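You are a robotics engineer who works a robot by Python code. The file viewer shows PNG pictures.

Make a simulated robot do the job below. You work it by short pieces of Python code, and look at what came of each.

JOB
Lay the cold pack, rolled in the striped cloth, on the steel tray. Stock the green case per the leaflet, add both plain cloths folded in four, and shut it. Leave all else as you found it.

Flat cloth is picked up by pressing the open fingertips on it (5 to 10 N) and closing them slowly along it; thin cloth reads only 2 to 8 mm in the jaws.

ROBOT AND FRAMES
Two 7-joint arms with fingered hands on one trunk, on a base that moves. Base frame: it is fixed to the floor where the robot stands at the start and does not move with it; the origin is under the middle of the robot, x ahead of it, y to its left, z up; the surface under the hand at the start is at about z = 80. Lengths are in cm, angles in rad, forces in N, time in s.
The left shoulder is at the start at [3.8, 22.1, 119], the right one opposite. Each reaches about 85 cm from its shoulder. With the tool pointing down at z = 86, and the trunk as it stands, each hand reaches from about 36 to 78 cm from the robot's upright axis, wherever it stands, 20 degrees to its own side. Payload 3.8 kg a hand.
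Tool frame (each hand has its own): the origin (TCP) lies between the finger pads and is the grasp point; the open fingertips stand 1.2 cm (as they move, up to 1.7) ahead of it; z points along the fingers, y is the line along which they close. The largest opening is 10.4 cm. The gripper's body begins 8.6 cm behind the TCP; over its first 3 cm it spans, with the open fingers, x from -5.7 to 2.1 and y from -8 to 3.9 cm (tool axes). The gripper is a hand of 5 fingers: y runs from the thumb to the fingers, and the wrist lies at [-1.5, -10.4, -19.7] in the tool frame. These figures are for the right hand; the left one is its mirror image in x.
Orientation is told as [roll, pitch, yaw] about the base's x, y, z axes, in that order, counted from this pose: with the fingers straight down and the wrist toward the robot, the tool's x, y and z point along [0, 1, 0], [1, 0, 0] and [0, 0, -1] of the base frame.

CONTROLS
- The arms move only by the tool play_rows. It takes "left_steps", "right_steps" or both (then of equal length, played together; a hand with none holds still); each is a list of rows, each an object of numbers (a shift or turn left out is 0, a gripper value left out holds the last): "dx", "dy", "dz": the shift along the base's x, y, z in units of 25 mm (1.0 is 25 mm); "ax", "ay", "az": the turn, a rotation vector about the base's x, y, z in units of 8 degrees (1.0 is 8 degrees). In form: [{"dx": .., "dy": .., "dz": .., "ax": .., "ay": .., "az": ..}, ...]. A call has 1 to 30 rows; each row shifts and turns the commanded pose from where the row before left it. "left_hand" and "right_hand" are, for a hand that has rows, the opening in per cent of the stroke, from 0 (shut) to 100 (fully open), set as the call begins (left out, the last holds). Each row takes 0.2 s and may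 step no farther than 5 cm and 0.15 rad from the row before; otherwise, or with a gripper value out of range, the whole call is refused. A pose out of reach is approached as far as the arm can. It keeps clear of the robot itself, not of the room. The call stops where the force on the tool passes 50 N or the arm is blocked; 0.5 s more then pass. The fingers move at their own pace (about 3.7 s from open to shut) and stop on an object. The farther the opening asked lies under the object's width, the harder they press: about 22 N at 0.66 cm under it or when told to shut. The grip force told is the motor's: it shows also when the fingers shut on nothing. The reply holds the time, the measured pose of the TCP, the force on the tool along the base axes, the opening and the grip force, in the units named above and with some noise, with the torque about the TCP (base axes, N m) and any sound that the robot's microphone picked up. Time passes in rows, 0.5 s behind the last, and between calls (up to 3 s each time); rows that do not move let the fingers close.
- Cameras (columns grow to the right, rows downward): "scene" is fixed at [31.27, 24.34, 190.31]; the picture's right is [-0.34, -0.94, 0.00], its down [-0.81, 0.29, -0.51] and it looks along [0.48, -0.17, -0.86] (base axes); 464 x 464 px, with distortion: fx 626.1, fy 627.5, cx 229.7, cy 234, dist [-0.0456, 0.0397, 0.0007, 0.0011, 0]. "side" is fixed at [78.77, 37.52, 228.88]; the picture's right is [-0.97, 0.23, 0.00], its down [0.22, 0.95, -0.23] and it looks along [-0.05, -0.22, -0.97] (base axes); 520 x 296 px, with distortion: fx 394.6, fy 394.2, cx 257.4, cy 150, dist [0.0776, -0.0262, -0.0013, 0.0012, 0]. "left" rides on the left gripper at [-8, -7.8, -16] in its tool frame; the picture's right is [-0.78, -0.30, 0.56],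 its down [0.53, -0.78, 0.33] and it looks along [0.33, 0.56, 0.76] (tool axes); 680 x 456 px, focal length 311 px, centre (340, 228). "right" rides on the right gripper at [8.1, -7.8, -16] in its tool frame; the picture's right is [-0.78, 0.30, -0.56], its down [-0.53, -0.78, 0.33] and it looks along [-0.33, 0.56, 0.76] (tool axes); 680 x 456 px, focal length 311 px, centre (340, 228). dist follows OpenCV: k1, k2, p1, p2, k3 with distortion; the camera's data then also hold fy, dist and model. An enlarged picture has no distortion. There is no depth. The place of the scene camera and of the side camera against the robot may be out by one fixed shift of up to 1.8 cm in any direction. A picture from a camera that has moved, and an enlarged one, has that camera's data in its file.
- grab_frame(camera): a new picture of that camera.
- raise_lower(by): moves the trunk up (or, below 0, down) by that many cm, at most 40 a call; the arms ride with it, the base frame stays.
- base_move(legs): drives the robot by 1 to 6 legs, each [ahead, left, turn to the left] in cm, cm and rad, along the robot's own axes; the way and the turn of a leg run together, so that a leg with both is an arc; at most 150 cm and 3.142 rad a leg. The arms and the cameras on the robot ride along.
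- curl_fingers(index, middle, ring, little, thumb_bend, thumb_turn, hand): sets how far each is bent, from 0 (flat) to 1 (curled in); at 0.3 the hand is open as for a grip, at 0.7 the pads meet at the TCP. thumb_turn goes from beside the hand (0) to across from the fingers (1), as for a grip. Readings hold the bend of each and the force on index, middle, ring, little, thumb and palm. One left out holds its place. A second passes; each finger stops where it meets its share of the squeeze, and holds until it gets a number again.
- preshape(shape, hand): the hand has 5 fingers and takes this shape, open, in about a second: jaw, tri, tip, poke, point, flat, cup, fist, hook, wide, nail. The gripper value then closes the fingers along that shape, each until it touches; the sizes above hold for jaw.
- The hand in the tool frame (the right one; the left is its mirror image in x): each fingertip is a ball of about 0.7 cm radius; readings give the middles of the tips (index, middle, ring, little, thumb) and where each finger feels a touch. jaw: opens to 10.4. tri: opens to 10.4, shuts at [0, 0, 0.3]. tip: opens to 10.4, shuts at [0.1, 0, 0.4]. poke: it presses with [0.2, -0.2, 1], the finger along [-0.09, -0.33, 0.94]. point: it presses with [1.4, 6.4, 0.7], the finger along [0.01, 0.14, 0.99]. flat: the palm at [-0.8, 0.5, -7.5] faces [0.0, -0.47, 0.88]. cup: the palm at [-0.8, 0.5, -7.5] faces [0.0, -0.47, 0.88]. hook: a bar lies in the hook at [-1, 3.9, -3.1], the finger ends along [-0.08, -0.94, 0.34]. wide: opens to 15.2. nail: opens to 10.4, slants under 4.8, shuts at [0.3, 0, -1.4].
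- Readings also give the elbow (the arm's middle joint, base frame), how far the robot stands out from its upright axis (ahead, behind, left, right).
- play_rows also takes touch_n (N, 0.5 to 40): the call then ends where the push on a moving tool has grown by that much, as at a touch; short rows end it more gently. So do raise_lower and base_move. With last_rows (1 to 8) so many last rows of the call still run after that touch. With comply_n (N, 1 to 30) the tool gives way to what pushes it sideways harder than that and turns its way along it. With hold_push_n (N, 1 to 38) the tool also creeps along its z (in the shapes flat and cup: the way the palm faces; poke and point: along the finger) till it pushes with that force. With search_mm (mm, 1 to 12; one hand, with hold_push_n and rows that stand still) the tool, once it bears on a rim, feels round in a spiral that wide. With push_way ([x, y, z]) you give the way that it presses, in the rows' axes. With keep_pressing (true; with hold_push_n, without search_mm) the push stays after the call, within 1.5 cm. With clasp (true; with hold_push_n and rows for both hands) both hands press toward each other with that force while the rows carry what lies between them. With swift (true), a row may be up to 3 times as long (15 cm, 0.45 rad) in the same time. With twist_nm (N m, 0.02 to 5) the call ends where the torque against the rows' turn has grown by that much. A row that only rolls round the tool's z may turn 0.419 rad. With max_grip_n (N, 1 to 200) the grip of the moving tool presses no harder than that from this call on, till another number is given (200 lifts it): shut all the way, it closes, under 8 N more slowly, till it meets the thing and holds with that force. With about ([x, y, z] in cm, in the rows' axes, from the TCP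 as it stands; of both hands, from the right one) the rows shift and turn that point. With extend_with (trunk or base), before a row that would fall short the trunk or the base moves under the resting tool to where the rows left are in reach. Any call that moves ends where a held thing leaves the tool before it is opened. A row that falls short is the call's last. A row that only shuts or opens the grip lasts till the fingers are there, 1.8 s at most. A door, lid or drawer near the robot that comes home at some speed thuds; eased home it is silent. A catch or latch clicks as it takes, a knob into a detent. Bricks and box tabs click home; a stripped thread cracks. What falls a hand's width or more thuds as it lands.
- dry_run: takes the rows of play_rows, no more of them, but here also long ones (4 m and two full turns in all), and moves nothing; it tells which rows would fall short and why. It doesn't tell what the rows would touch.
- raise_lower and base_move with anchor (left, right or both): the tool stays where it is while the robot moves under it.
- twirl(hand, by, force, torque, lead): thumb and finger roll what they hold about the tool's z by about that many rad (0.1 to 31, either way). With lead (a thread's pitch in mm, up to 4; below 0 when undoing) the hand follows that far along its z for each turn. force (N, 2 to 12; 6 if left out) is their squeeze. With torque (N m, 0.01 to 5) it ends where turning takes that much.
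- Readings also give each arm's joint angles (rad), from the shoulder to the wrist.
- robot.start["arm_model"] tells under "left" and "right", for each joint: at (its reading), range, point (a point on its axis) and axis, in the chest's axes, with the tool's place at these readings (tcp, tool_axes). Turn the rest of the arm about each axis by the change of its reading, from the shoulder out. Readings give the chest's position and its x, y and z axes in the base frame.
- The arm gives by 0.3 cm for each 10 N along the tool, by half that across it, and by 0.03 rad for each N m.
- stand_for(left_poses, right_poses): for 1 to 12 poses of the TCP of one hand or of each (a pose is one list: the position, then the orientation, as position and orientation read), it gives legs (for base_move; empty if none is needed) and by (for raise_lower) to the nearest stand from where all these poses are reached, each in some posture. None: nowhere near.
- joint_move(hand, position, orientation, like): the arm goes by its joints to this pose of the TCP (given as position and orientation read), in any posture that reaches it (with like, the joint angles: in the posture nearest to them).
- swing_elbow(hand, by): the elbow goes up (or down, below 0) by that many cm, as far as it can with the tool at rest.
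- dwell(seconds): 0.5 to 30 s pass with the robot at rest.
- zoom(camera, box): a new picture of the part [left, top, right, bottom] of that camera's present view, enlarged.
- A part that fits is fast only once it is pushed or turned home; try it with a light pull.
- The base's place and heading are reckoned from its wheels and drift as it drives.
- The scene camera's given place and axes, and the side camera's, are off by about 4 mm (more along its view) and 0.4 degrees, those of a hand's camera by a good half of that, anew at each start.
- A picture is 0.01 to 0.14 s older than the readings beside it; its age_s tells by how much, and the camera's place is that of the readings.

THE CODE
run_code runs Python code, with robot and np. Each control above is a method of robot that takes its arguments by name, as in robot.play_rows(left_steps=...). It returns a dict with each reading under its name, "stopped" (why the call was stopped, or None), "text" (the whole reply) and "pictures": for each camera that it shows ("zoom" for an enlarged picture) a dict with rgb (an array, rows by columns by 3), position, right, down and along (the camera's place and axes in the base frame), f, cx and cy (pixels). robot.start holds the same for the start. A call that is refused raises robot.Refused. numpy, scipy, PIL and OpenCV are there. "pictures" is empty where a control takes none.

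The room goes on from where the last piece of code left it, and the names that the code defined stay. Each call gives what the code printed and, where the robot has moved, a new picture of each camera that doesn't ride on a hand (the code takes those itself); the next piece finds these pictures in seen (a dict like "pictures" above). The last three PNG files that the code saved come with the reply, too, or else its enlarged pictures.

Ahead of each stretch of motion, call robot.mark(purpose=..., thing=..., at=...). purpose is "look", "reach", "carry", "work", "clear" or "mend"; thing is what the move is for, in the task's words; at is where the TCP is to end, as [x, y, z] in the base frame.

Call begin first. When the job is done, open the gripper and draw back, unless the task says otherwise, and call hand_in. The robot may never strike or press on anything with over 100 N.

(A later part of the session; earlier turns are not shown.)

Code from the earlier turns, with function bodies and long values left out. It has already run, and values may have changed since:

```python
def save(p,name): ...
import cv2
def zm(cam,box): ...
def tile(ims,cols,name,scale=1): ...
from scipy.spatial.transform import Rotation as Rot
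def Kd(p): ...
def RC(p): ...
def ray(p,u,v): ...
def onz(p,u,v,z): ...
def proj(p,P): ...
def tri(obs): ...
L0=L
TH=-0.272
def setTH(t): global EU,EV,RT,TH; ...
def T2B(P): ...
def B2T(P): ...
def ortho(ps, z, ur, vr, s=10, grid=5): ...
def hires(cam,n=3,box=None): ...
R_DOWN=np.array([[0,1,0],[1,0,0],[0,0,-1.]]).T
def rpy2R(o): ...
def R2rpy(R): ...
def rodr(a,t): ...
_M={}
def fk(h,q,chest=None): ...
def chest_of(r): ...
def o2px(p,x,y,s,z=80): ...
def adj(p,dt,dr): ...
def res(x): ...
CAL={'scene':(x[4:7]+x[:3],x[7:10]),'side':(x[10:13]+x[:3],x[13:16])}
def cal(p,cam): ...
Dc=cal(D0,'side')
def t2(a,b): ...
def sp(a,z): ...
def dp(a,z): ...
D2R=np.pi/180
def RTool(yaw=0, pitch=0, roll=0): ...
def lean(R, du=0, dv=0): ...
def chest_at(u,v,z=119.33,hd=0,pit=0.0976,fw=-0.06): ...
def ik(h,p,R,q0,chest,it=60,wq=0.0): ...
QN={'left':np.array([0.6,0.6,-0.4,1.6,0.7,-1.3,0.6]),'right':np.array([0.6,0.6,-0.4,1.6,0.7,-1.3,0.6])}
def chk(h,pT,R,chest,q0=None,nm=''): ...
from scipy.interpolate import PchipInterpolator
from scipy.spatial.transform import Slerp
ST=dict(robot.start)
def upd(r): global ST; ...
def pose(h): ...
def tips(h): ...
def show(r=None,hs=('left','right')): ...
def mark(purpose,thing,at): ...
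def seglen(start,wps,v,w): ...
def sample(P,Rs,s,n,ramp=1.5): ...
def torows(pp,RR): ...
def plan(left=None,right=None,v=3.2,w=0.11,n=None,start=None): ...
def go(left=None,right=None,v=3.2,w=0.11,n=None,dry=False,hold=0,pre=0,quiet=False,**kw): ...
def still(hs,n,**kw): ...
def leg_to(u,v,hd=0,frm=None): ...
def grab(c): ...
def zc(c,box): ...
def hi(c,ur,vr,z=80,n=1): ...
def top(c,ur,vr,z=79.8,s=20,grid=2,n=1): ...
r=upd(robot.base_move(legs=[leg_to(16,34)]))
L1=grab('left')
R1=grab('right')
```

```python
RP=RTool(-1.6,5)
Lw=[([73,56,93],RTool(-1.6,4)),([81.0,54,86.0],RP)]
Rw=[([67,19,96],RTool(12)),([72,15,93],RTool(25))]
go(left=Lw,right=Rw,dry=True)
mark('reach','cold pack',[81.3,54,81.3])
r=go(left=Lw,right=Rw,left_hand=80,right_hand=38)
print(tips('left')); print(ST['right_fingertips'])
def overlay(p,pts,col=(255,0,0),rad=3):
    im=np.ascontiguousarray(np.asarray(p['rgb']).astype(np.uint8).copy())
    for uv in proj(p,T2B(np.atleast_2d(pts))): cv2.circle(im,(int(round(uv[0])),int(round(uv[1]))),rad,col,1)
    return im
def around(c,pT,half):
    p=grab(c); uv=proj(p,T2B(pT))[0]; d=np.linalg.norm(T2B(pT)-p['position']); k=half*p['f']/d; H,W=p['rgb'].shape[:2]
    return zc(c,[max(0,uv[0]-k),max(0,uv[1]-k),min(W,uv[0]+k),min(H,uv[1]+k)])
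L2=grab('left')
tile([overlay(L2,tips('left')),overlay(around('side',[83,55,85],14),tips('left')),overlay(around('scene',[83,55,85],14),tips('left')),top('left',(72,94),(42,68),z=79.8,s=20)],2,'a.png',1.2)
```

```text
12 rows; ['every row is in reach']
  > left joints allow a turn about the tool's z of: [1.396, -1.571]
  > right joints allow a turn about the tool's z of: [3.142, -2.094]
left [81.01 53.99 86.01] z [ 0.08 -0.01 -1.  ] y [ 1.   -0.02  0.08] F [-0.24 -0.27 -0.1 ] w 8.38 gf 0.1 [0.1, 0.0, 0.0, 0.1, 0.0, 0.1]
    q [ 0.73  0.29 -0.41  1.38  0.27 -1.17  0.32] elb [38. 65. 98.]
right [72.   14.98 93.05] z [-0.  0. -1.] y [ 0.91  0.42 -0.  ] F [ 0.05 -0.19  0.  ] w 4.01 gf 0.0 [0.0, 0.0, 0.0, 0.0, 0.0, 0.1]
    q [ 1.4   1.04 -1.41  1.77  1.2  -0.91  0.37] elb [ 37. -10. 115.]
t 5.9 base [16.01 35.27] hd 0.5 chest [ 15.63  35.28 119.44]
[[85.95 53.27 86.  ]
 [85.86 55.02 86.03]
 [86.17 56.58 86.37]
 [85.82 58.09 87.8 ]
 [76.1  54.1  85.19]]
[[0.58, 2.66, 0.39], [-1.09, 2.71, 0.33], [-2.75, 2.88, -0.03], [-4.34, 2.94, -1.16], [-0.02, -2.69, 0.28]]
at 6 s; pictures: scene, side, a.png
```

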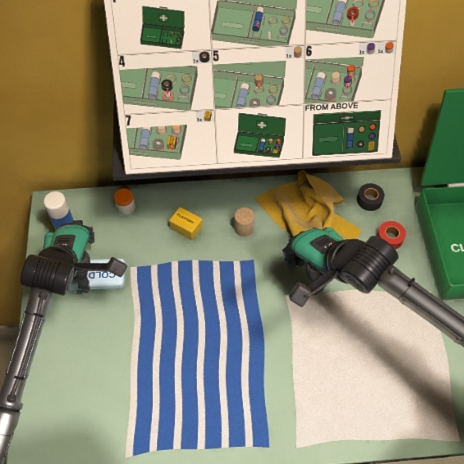

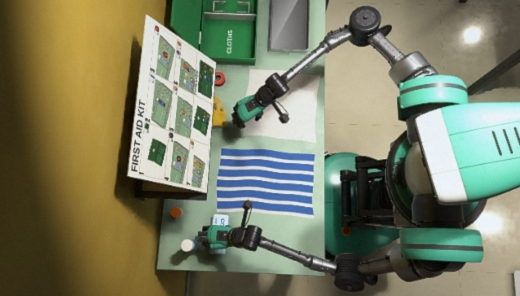

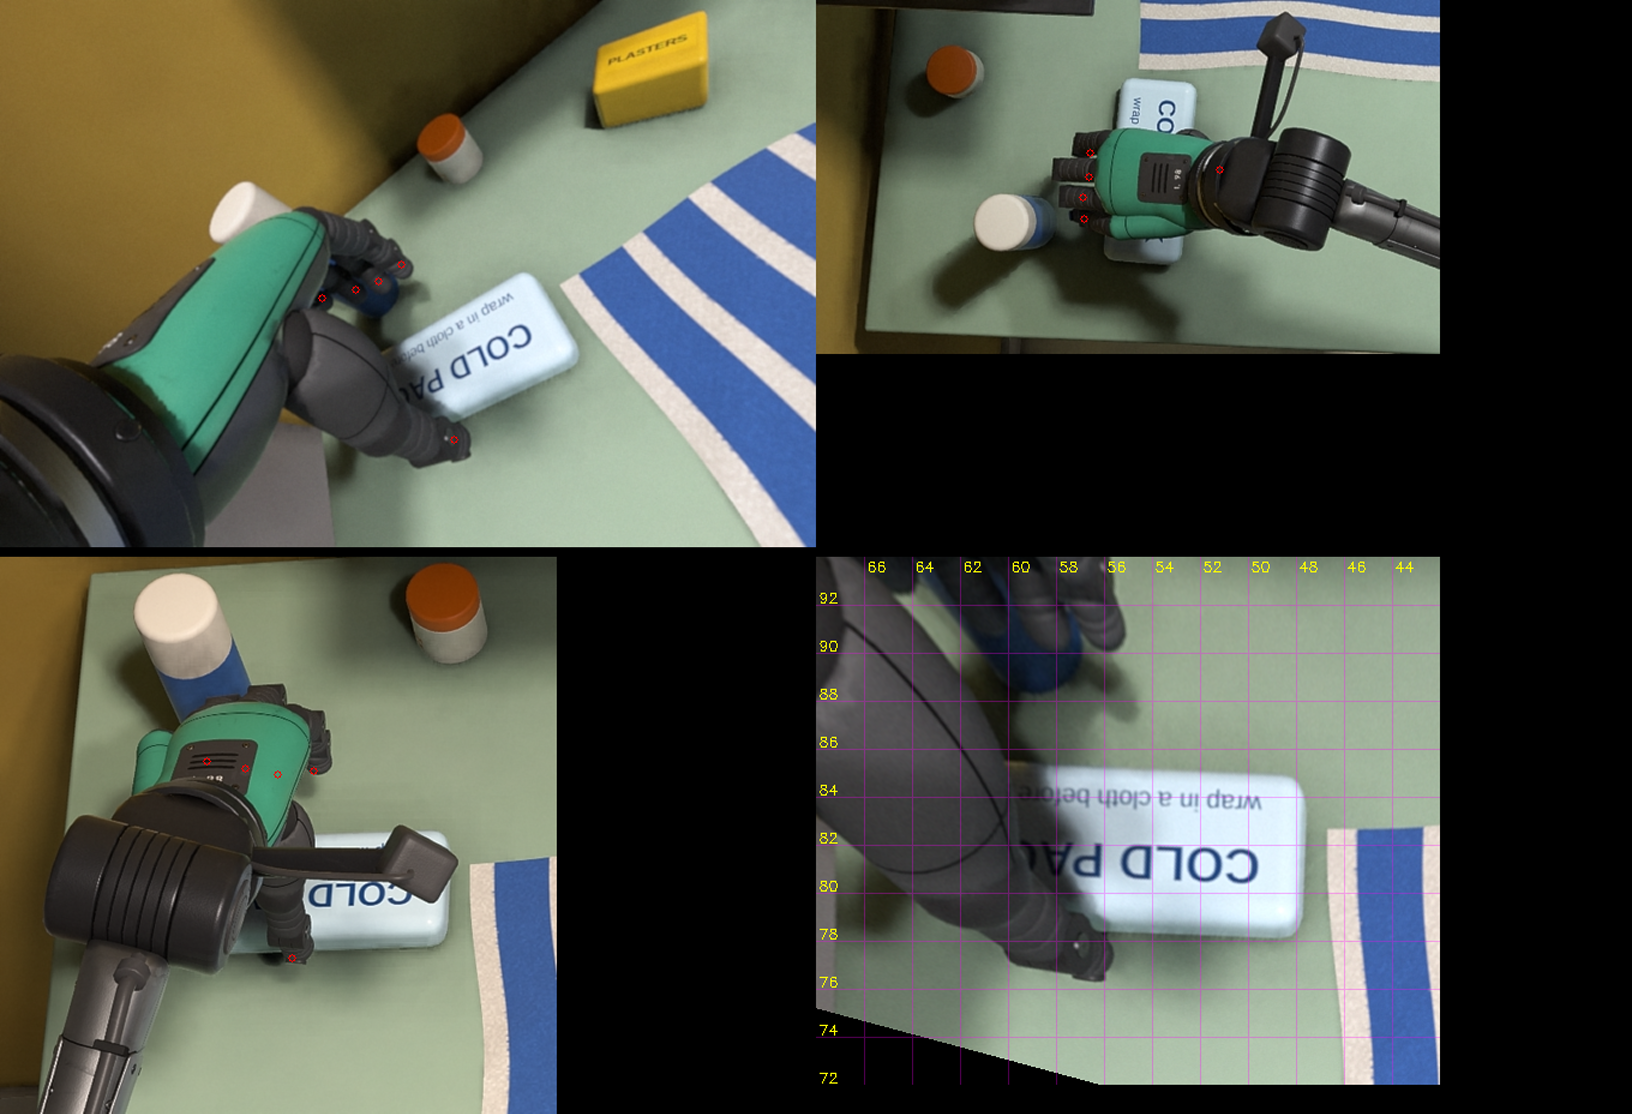

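```python
r=go(left=[([81.15,54.2,81.5],RP)],v=1.2,touch_n=5)
if not r['stopped']:
    r=still(['left'],4,left_hand=0,max_grip_n=18)
print(tips('left'))
L3=grab('left')
tile([overlay(L3,tips('left')),around('side',[83,55,85],14)['rgb']],2,'a.png',1.2)
```

```text
> left joints allow a turn about the tool's z of: [1.222, -1.396]
left [81.1  54.27 81.38] z [ 0.09 -0.   -1.  ] y [ 1.   -0.03  0.09] F [ 0.07  0.12 -0.2 ] w 8.38 gf 0.0 [0.0, 0.1, 0.0, 0.1, 0.1, 0.0]
    q [ 0.69  0.28 -0.42  1.29  0.25 -1.04  0.31] elb [37. 65. 97.]
t 8.2 base [16.02 35.27] hd 0.5 chest [ 15.65  35.27 119.44]
  > left joints allow a turn about the tool's z of: [1.222, -1.396]
left [81.1  54.3  81.39] z [ 0.09 -0.   -1.  ] y [ 1.   -0.03  0.09] F [ 0.17  0.15 -0.1 ] w 5.2 gf 18.1 [9.3, 5.7, 2.8, 0.6, 17.7, 0.1]
    q [ 0.69  0.28 -0.42  1.29  0.25 -1.04  0.3 ] elb [37. 65. 97.]
t 10.4 base [16.02 35.27] hd 0.5 chest [ 15.65  35.27 119.44]
[[84.43 53.63 81.31]
 [84.49 55.28 81.2 ]
 [84.67 57.01 81.73]
 [84.05 58.43 82.82]
 [77.51 54.34 80.81]]
at 10 s; pictures: scene, side, a.png
```

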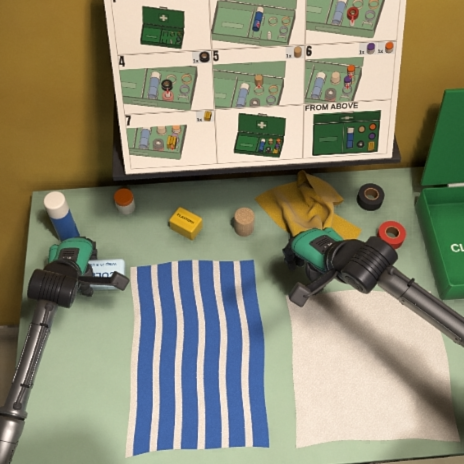

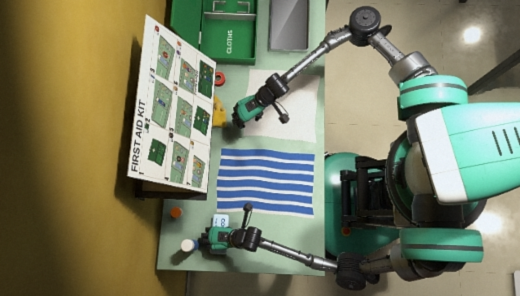

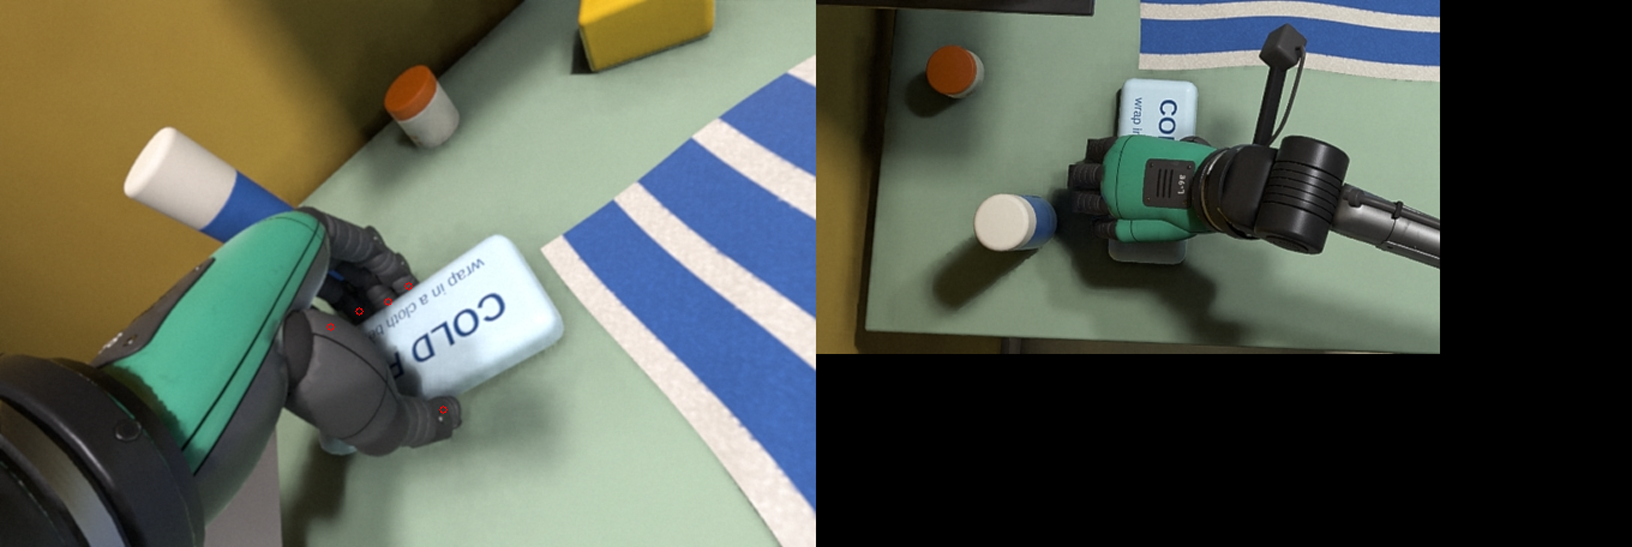

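```python
RQ=RTool(0.8,5)
mark('carry','cold pack',[68.9,34,81.7])
r=go(left=[([80.2,53.6,84.5],RP),([72,39,85.2],RQ),([68.9,34,82.6],RQ)],v=2.6)
if not r['stopped']:
    r=go(left=[([68.9,34,81.3],RQ)],v=0.5,touch_n=2.5)
tile([top('side',(42,90),(15,55),z=82.6,s=15,grid=5),top('left',(42,90),(15,55),z=79.8,s=15,grid=5)],2,'a.png')
```

```text
> left joints allow a turn about the tool's z of: [2.443, -1.222]
left [68.92 33.97 82.67] z [ 0.09  0.01 -1.  ] y [1.   0.01 0.09] F [ 0.32 -0.02 -2.2 ] w 5.17 gf 17.9 [9.0, 5.5, 2.7, 0.5, 17.3, 0.0]
    q [ 0.66  0.18 -0.91  1.63 -0.03 -1.4   0.93] elb [36. 60. 95.]
t 13.3 base [16.02 35.27] hd 0.5 chest [ 15.68  35.27 119.3 ]
STOPPED: stopped in row 5 (left hand): the force on the tool changed by as much as was asked; the commanded pose now lies on the row's line, as far along as the tool got
  > left joints allow a turn about the tool's z of: [2.443, -1.222]
  > stopped in row 5 (left hand): the force on the tool changed by as much as was asked; the commanded pose now lies on the row's line, as far along as the tool got
left [68.96 33.97 81.49] z [ 0.09 -0.   -1.  ] y [1.   0.01 0.09] F [ 0.12 -0.07 -0.6 ] w 5.2 gf 18.1 [9.3, 5.3, 2.6, 0.5, 17.3, 0.0]
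    q [ 0.65  0.18 -0.92  1.62 -0.04 -1.36  0.94] elb [36. 61. 95.]
t 15.0 base [16.02 35.27] hd 0.5 chest [ 15.67  35.27 119.3 ]
at 15 s; pictures: scene, side, a.png
```

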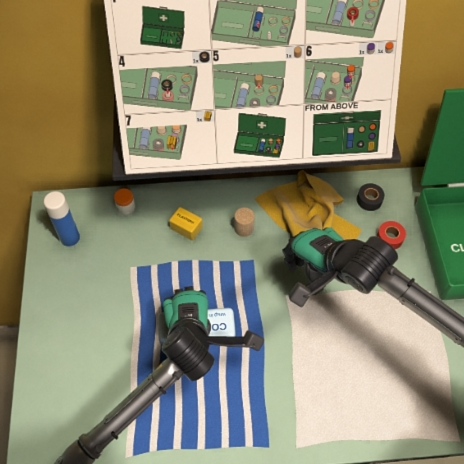

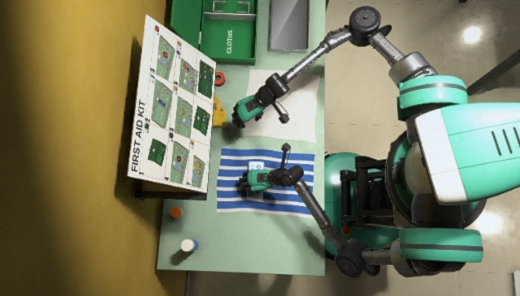

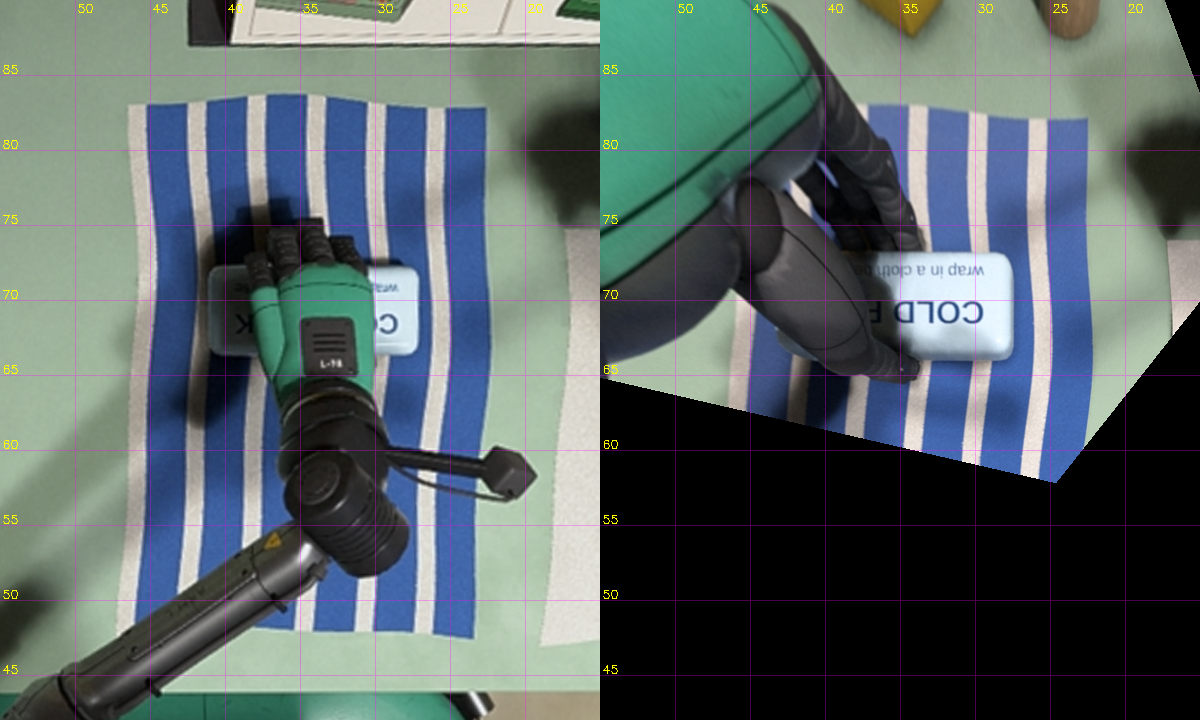

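```python
mark('clear','cold pack',[69.5,34.5,86])
r=go(left=[([69.3,34.3,85.3],RQ)],pre=1,left_hand=68,v=2,quiet=True)
RL=RTool(-20); RRr=RTool(20)
mark('reach','striped cloth',[80,43.4,81])
Lw=[([75.5,41,86],RTool(-14)),([80.0,43.4,82.0],RL)]
Rw=[([77.5,22,87],RRr),([80.4,25.0,82.0],RRr)]
go(left=Lw,right=Rw,dry=True)
r=go(left=Lw,right=Rw,left_hand=32,right_hand=32,v=2.5)
print(tips('left')); print(tips('right'))
tile([overlay(around('left',[80,43.4,81],8),tips('left')),overlay(around('right',[80,25,81],8),tips('right')),top('left',(72,90),(32,52),s=22),top('right',(72,90),(16,36),s=22)],2,'a.png',1.2)
```

```text
7 rows; ['every row is in reach']
  > left joints allow a turn about the tool's z of: [0.873, -1.396]
  > right joints allow a turn about the tool's z of: [1.571, -0.873]
left [79.94 43.35 81.95] z [-0.  0. -1.] y [ 0.94 -0.34 -0.  ] F [ 0.01 -0.41  0.2 ] w 3.32 gf 0.0 [0.1, 0.0, 0.0, 0.0, 0.1, 0.0]
    q [ 0.88  0.25 -0.73  1.18  0.53 -1.06  0.19] elb [ 41.  63. 100.]
right [80.38 24.96 81.98] z [-0. -0. -1.] y [ 0.94  0.34 -0.  ] F [ 0.27 -0.24  0.1 ] w 3.25 gf 0.1 [0.0, 0.0, 0.1, 0.0, 0.1, 0.0]
    q [ 1.3   0.52 -1.49  1.21  0.99 -0.77  0.52] elb [ 45.   1. 110.]
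t 19.5 base [16.01 35.27] hd 0.5 chest [ 15.67  35.26 119.28]
[[81.99 41.9  81.49]
 [82.6  43.56 81.48]
 [83.15 45.07 81.96]
 [83.98 46.37 83.09]
 [77.68 44.18 81.6 ]]
[[82.44 26.35 81.54]
 [82.96 24.69 81.49]
 [83.55 23.24 81.87]
 [84.32 21.83 83.15]
 [78.17 24.18 81.71]]
at 19 s; pictures: scene, side, a.png
```

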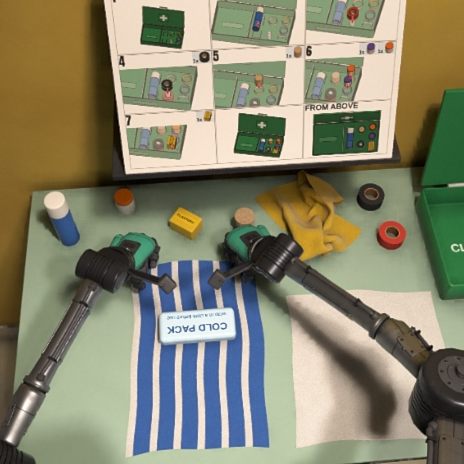

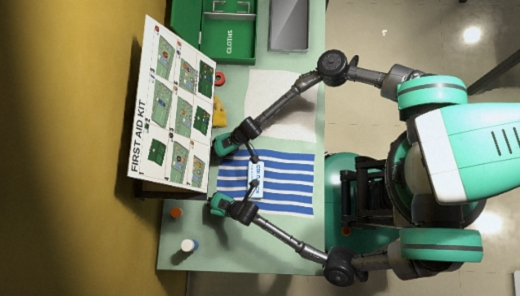

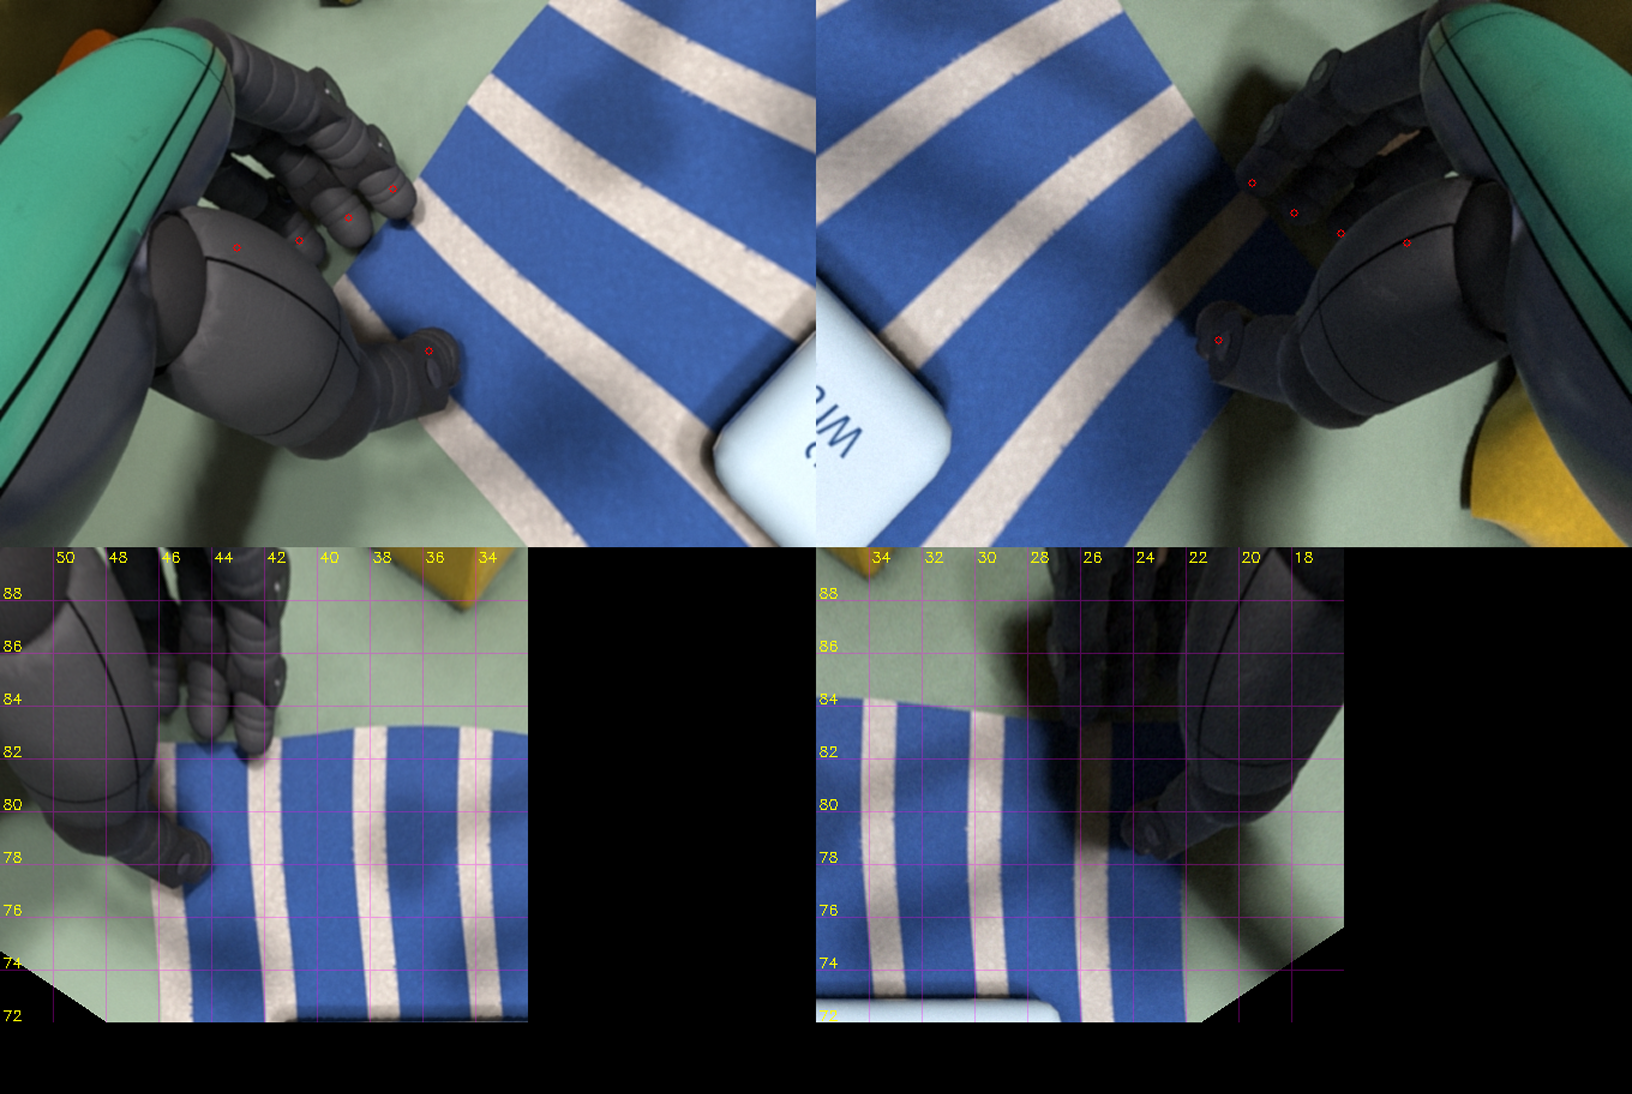

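```python
RL=RTool(-20,2); RRr=RTool(20,2)
mark('work','striped cloth',[78,44,81])
r=go(left=[([79.4,43.3,81.3],RL)],right=[([80.2,25.0,81.3],RRr)],n=3,hold=4,hold_push_n=6)
print(tips('left')); print(tips('right'))
```

```text
> left joints allow a turn about the tool's z of: [1.047, -1.571]
  > right joints allow a turn about the tool's z of: [1.571, -1.047]
left [79.41 43.33 81.02] z [ 0.03 -0.01 -1.  ] y [ 0.94 -0.34  0.04] F [1.1  0.52 6.7 ] w 3.45 gf 0.0 [0.1, 0.1, 0.0, 0.0, 2.8, 0.0]
    q [ 0.83  0.27 -0.72  1.22  0.51 -1.    0.21] elb [40. 64. 99.]
right [80.26 25.03 81.17] z [ 0.03  0.01 -1.  ] y [0.94 0.34 0.03] F [ 0.99 -0.56  5.1 ] w 3.42 gf 0.1 [0.0, 0.1, 0.0, 0.0, 1.9, 0.1]
    q [ 1.27  0.54 -1.49  1.23  0.94 -0.72  0.56] elb [ 45.   1. 109.]
t 21.3 base [16.02 35.27] hd 0.5 chest [ 15.58  35.27 119.3 ]
[[81.47 41.87 80.66]
 [82.08 43.52 80.65]
 [82.62 45.04 81.12]
 [83.41 46.36 82.26]
 [77.24 44.24 80.56]]
[[82.33 26.42 80.82]
 [82.85 24.77 80.76]
 [83.43 23.31 81.14]
 [84.16 21.88 82.43]
 [78.06 24.25 80.82]]
at 21 s; pictures: scene, side
```

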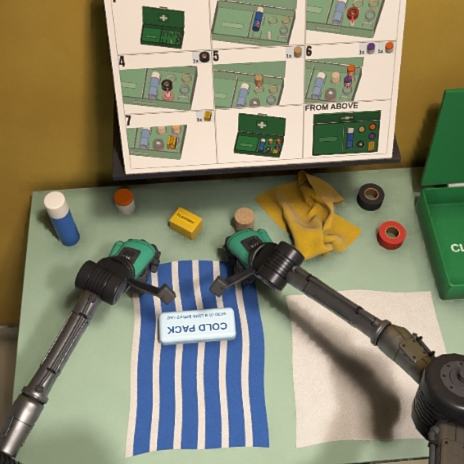

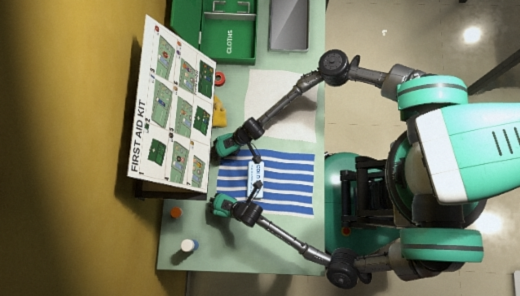

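```python
def shiftrows(d,n):
    d=T2B(np.array(d,float))/2.5/n
    return [dict(dx=float(d[0]),dy=float(d[1]),dz=float(d[2]))]*n
def ydir(h):
    y=B2T(pose(h)[1][:,1]); y[2]=0; return y/np.linalg.norm(y)
r=upd(robot.play_rows(left_steps=shiftrows(-1.4*ydir('left'),6)+[{'dx':0}]*3,right_steps=shiftrows(-1.4*ydir('right'),6)+[{'dx':0}]*3,left_hand=0,right_hand=0,hold_push_n=6,max_grip_n=22)); show(r)
print(tips('left')); print(tips('right'))
def bright(im,g=0.6): return (255*(np.asarray(im)/255.)**g).astype(np.uint8)
tile([bright(around('left',pose('left')[0],7)['rgb']),bright(around('right',pose('right')[0],7)['rgb']),around('scene',[76,34,81],17)['rgb'],around('side',[76,34,81],17)['rgb']],2,'a.png',1.2)
```

```text
> left joints allow a turn about the tool's z of: [1.047, -1.571]
  > right joints allow a turn about the tool's z of: [1.745, -1.047]
left [78.05 43.86 80.99] z [ 0.04 -0.02 -1.  ] y [ 0.94 -0.34  0.04] F [-1.51  0.2   5.3 ] w 0.0 gf 22.0 [0.0, 0.0, 0.1, 0.0, 0.0, 0.0]
    q [ 0.79  0.31 -0.72  1.31  0.5  -1.02  0.23] elb [39. 65. 98.]
right [78.84 24.59 81.18] z [ 0.03  0.02 -1.  ] y [0.94 0.34 0.04] F [-0.87 -0.97  5.8 ] w 0.0 gf 21.8 [0.0, 0.0, 0.0, 0.0, 0.0, 0.0]
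    q [ 1.25  0.59 -1.49  1.31  0.9  -0.73  0.61] elb [ 44.  -0. 109.]
t 23.6 base [16.01 35.27] hd 0.5 chest [ 15.51  35.27 119.3 ]
[[78.16 43.18 80.63]
 [78.45 44.89 80.57]
 [78.89 46.44 80.85]
 [79.51 47.83 82.18]
 [77.6  44.03 80.64]]
[[78.66 25.21 80.74]
 [79.03 23.74 80.78]
 [79.74 21.99 81.07]
 [80.51 20.67 82.33]
 [78.54 24.33 80.9 ]]
at 24 s; pictures: scene, side, a.png
```

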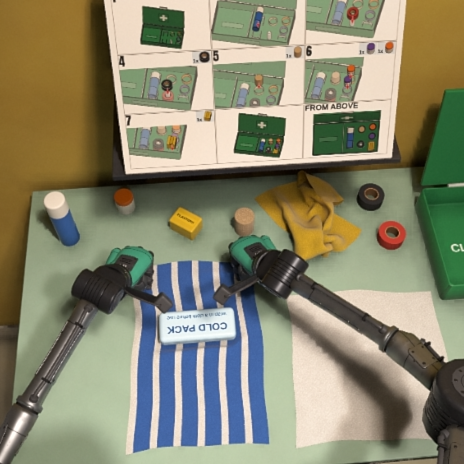

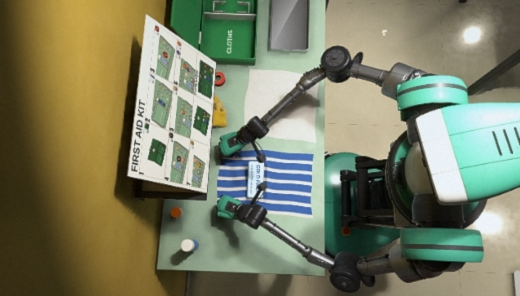

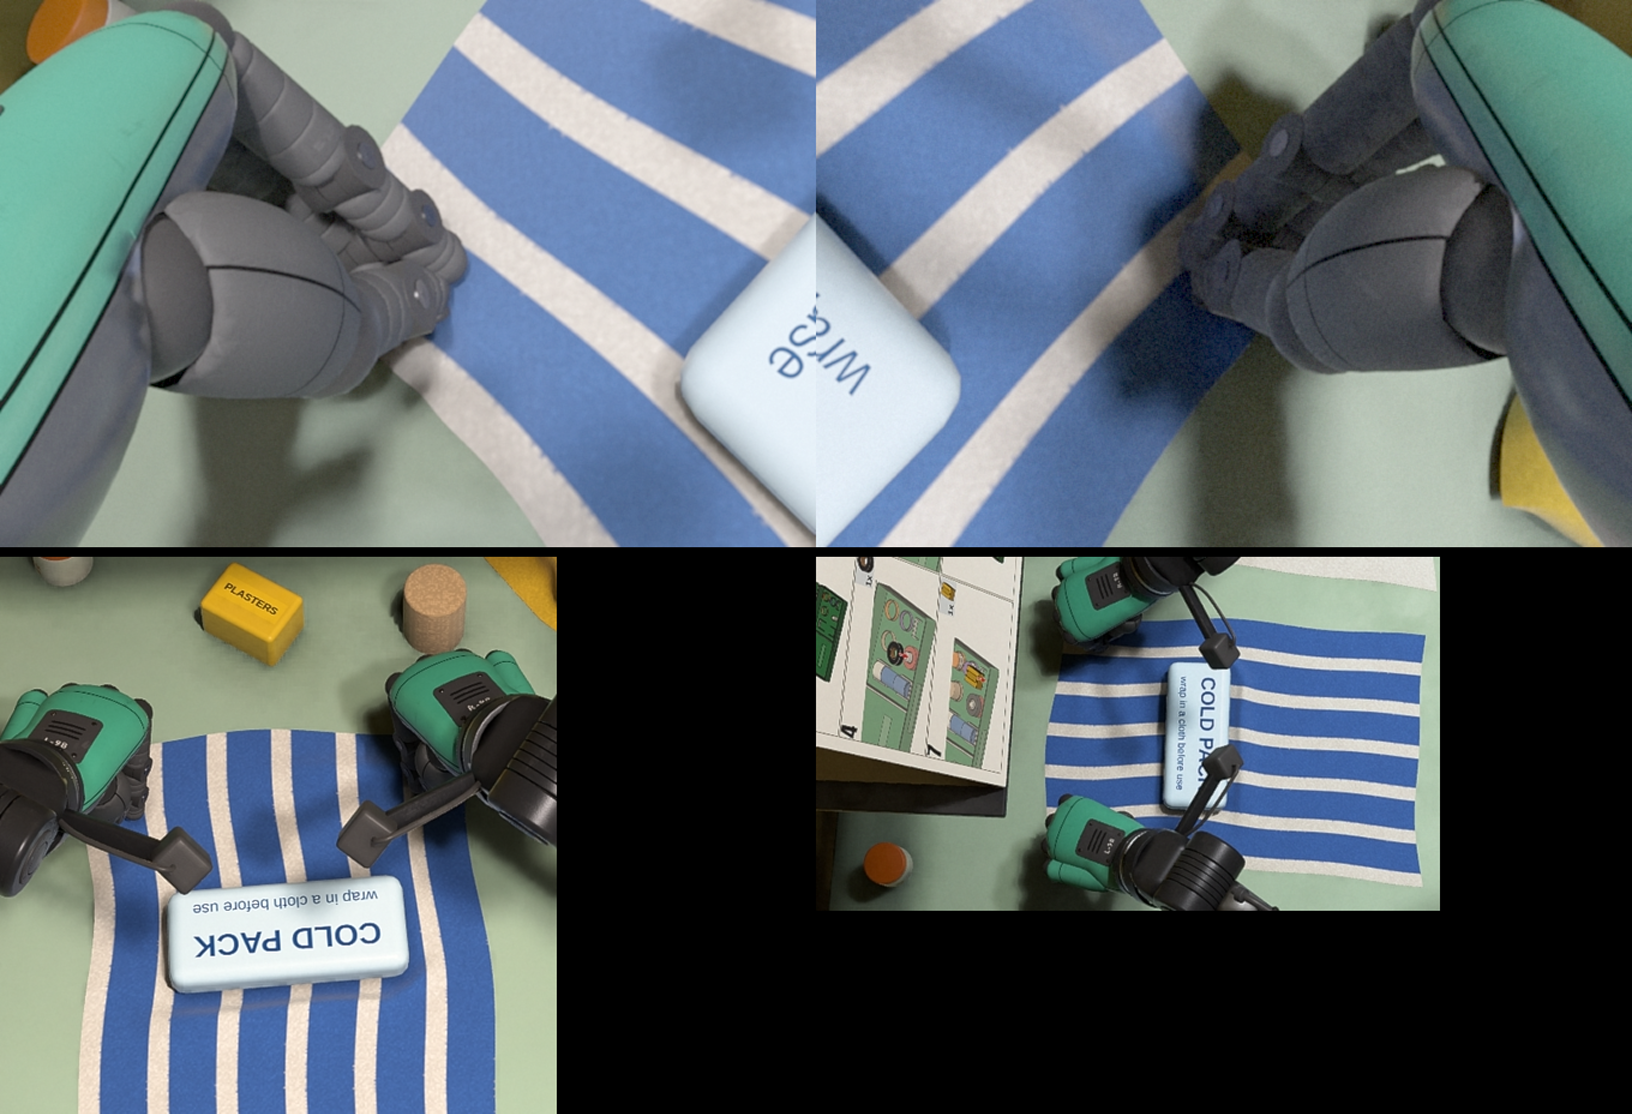

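```python
print(r['text'])
tile([top('scene',(44,88),(18,52),s=18,n=2),top('side',(44,88),(18,52),s=18,n=2)],2,'a.png')
tile([bright(around('left',pose('left')[0],3.5)['rgb']),bright(around('right',pose('right')[0],3.5)['rgb']),top('left',(68,88),(28,52),s=22),top('right',(68,88),(16,40),s=22)],2,'b.png',1.2)
```

```text
clock: 23.6
left_position: [86.96, 21.28, 80.99]
left_orientation: [-0.003, -0.04, -0.621]
left_contact_force: [-1.4, 0.6, 5.3]
left_mean force: [-1.17, 0.45, 5.97]
left_ft_torque: [0.01, 0.05, 0.01]
left_grip_width: 0.0
left_grip_force: 22.0
left_shape: jaw
left_bend: [0.7, 0.72, 0.72, 0.72, 0.7, 1.0]
left_finger forces: [0.0, 0.0, 0.1, 0.0, 0.0, 0.0]
left_fingertips: [[-0.6, 0.33, 0.38], [1.11, 0.01, 0.42], [2.71, -0.09, 0.13], [4.23, 0.06, -1.2], [0.01, -0.49, 0.33]]
left_joint angles: [0.791, 0.311, -0.717, 1.307, 0.504, -1.025, 0.23]
left_elbow: [55.09, 51.79, 98.49]
right_position: [82.55, 2.5, 81.18]
right_orientation: [0.003, -0.038, 0.075]
right_contact_force: [-1.1, -0.7, 5.8]
right_mean force: [-1.22, -0.03, 6.07]
right_ft_torque: [-0.05, 0.03, -0.01]
right_grip_width: 0.0
right_grip_force: 21.8
right_shape: jaw
right_bend: [0.7, 0.72, 0.72, 0.72, 0.7, 1.0]
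right_finger forces: [0.0, 0.0, 0.0, 0.0, 0.0, 0.0]
right_fingertips: [[0.65, 0.02, 0.44], [-0.86, -0.13, 0.39], [-2.75, -0.04, 0.1], [-4.25, 0.28, -1.15], [-0.14, -0.38, 0.27]]
right_joint angles: [1.255, 0.588, -1.487, 1.309, 0.897, -0.735, 0.609]
right_elbow: [42.21, -11.99, 108.69]
left joints allow a turn about the tool's z of: [1.047, -1.571]
right joints allow a turn about the tool's z of: [1.745, -1.047]
trunk travel left (down, up): [-26.5, 19.1]
robot x, y, heading: [24.9, 29.67, -0.263]
stands out: [67.0, 39.0, 37.0, 43.0]
chest position: [24.42, 29.81, 119.3]
chest axes: [[0.9615, -0.2575, -0.0963], [0.2587, 0.966, 0.0], [0.093, -0.0249, 0.9954]]
at 28 s; pictures: a.png, b.png
```

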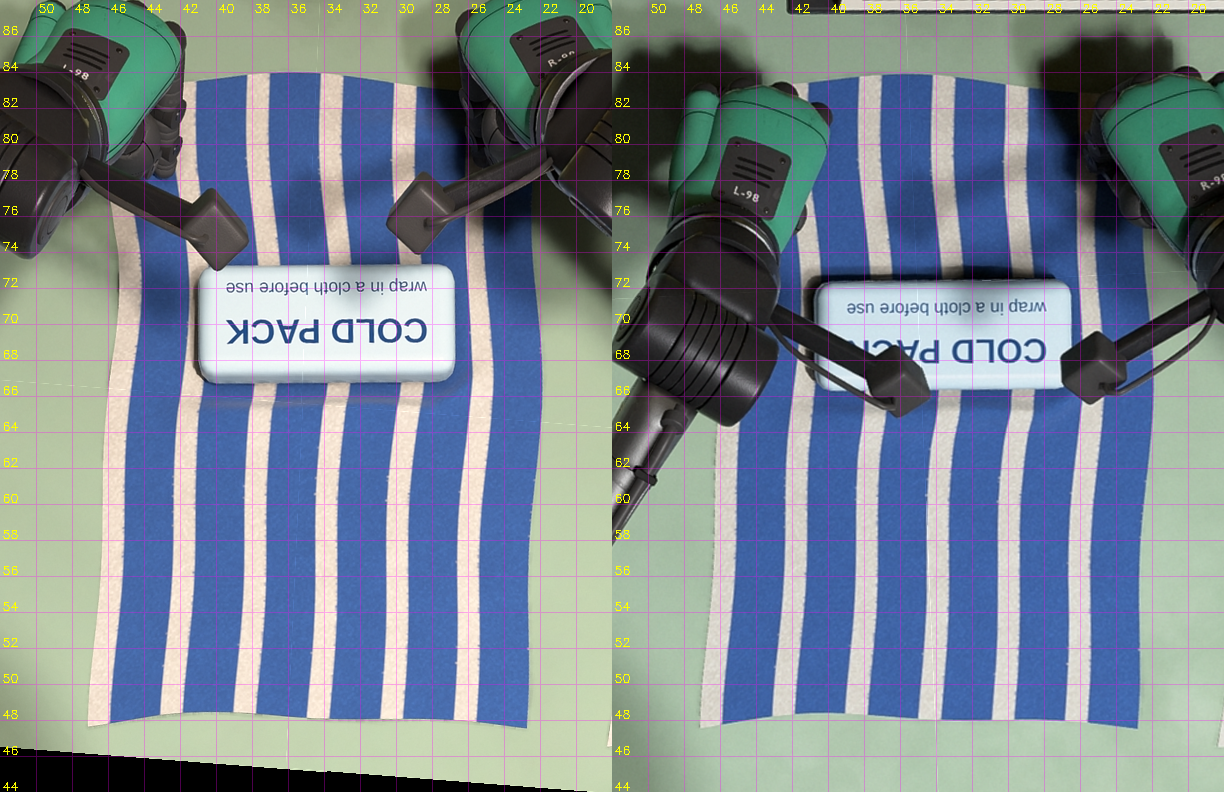

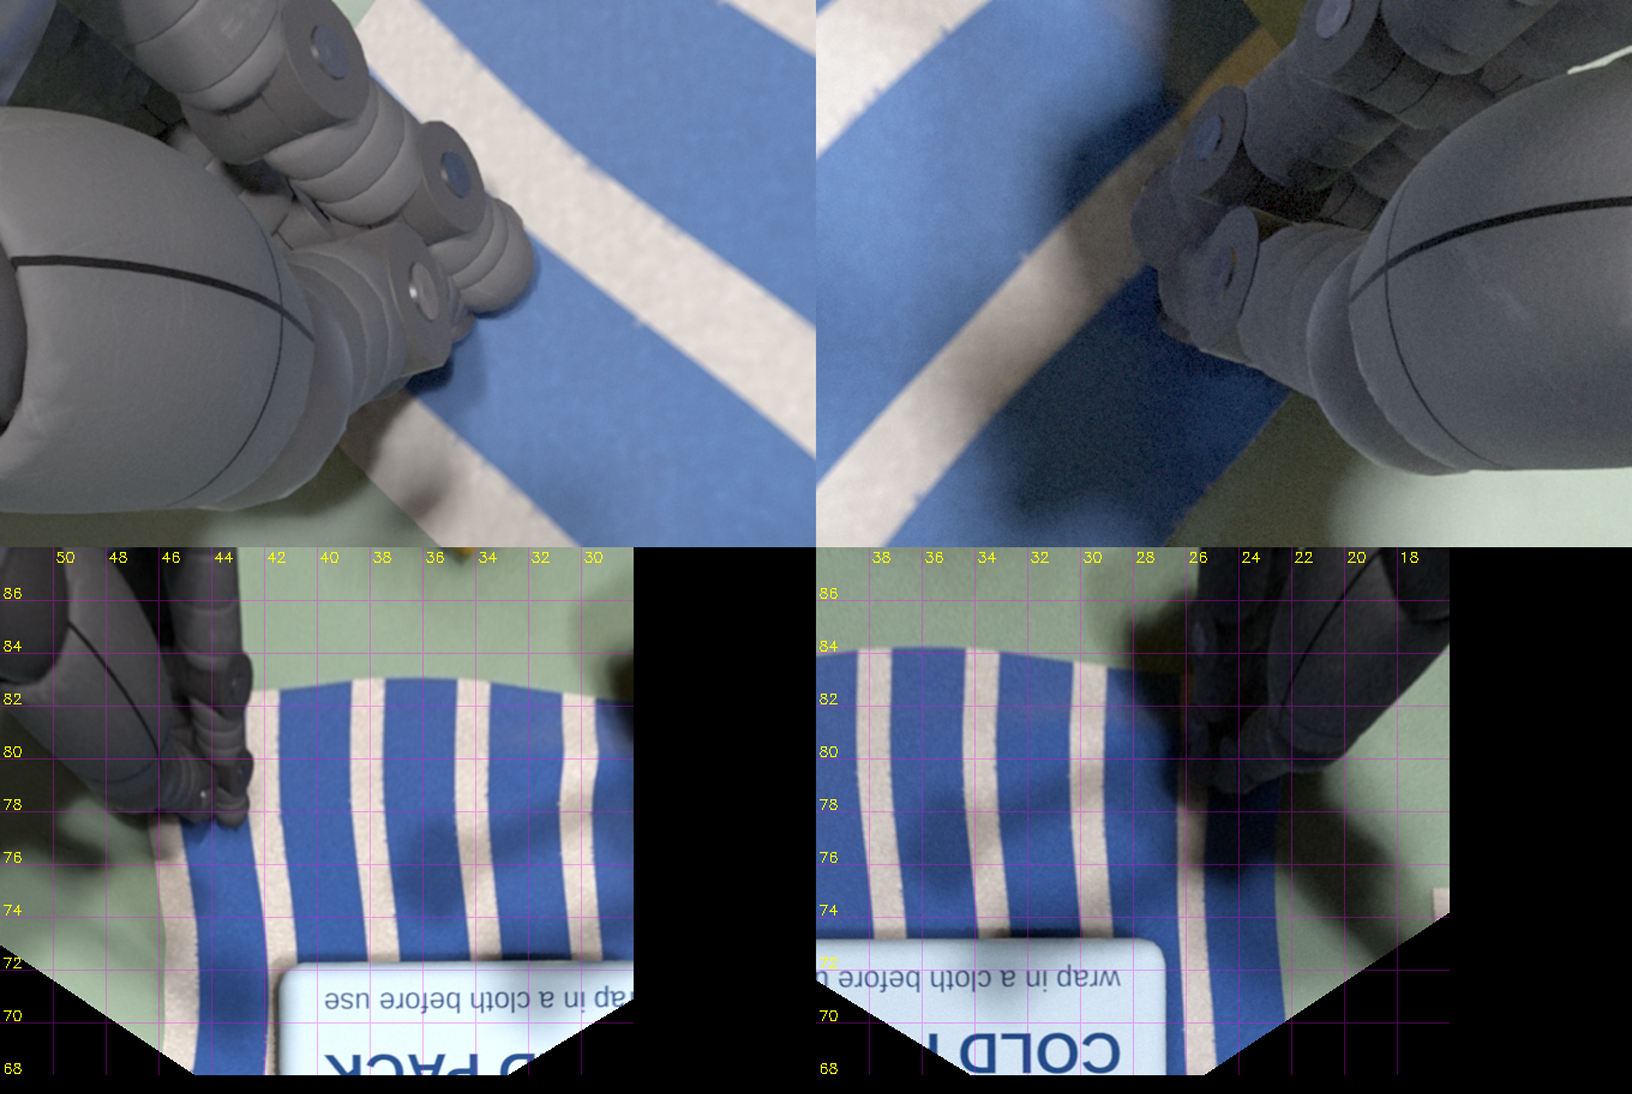

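```python
RL=RTool(-88,1)
ch=chest_at(20,35.3)
chk('left',[81,34.8,81],RL,ch,ST['left_joint angles'])
chk('left',[68,34.8,85],lean(RL,40),ch,ST['left_joint angles'])
Lw=[([77.6,43,84],RTool(-28,2)),([77.0,34.8,84.0],RL)]
Rw=[([77.5,22.5,85],RTool(21,2)),([66,10,92],RTool(30))]
go(left=Lw,right=Rw,dry=True)
```

```text
left [81.  34.8 81. ] err 0.0 0.00 q [ 1.26 -0.07 -0.88  0.3   1.46 -1.2  -1.43] margin 0.26 j4 elb [ 51.  53. 109.] wr [ 82.  46. 101.]
 left [68.  34.8 85. ] err 0.0 0.00 q [ 0.64  0.65 -1.01  1.98  0.59 -0.78 -0.66] margin 0.53 j4 elb [38. 73. 99.] wr [ 56.  46. 101.]
13 rows; ['every row is in reach']
at 30 s; pictures: scene, side
```

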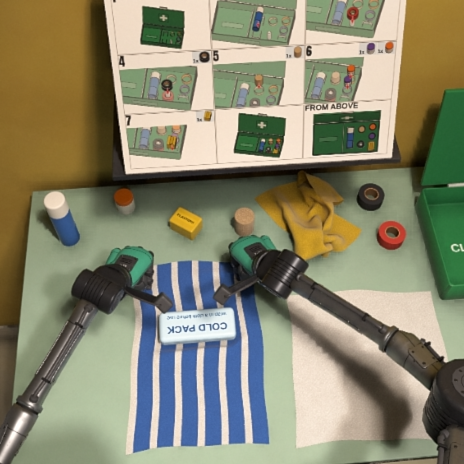

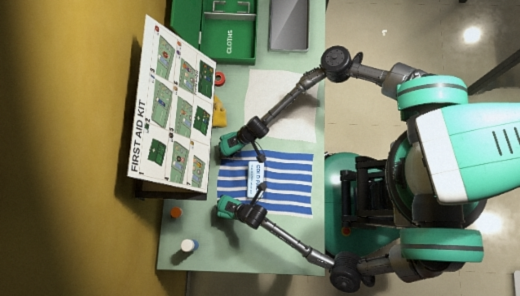

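```python
RL=lean(RTool(-82,1),5)
chk('left',[80.3,34.8,81],RL,ch,ST['left_joint angles'])
mark('mend','striped cloth',[80.3,34.8,81])
Lw=[([77.6,43.3,83.3],RTool(-26,2)),([76.3,34.8,83.2],RL)]
Rw=[([77.5,22.5,85],RTool(21,2)),([66,10,92],RTool(30))]
r=go(left=Lw,right=Rw,left_hand=78,right_hand=78,w=0.13)
r=upd(robot.base_move(legs=[[4,0,0]])); show(r)
print(tips('left'))
tile([overlay(around('left',pose('left')[0],9),tips('left')),top('left',(68,88),(22,50),s=22)],2,'a.png',1.2)
```

```text
left [80.3 34.8 81. ] err 0.0 0.00 q [ 1.1   0.18 -1.    0.85  1.41 -1.06 -1.09] margin 0.58 j2 elb [ 49.  60. 105.] wr [ 79.  46. 100.]
  > left joints allow a turn about the tool's z of: [0.349, -2.618]
  > right joints allow a turn about the tool's z of: [2.793, -2.967]
left [76.3  34.84 82.73] z [ 0.09 -0.01 -1.  ] y [ 0.13 -0.99  0.02] F [ 0.37 -0.21 -0.3 ] w 7.85 gf 0.0 [0.1, 0.1, 0.0, 0.1, 0.0, 0.1]
    q [ 1.05  0.11 -0.79  0.85  1.22 -1.17 -1.11] elb [ 45.  59. 104.]
right [66.04 10.01 91.66] z [ 0.01 -0.   -1.  ] y [0.87 0.5  0.  ] F [ 0.12 -0.07 -0.1 ] w 8.13 gf 0.0 [0.1, 0.0, 0.0, 0.1, 0.1, 0.0]
    q [ 1.33  1.3  -1.41  1.95  1.31 -0.81  0.19] elb [ 30. -14. 116.]
t 32.9 base [16.01 35.27] hd 0.5 chest [ 15.66  35.27 119.31]
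left [80.41 34.83 82.63] z [ 0.09 -0.01 -1.  ] y [ 0.13 -0.99  0.02] F [ 0.78 -0.2  -0.7 ] w 7.85 gf 0.0 [0.0, 0.0, 0.0, 0.1, 0.1, 0.0]
    q [ 1.05  0.11 -0.79  0.86  1.21 -1.17 -1.1 ] elb [ 48.  59. 104.]
right [70.21 10.04 91.53] z [ 0. -0. -1.] y [ 0.87  0.5  -0.  ] F [ 0.12 -0.07 -0.3 ] w 8.13 gf 0.0 [0.0, 0.1, 0.0, 0.2, 0.0, 0.1]
    q [ 1.33  1.3  -1.41  1.95  1.31 -0.81  0.19] elb [ 34. -14. 116.]
t 34.3 base [19.86 35.65] hd 0.7 chest [ 19.84  35.3  119.29]
[[80.49 29.94 82.33]
 [82.17 30.34 82.47]
 [83.75 30.39 82.96]
 [85.03 30.49 84.58]
 [79.8  39.58 82.24]]
at 34 s; pictures: scene, side, a.png
```

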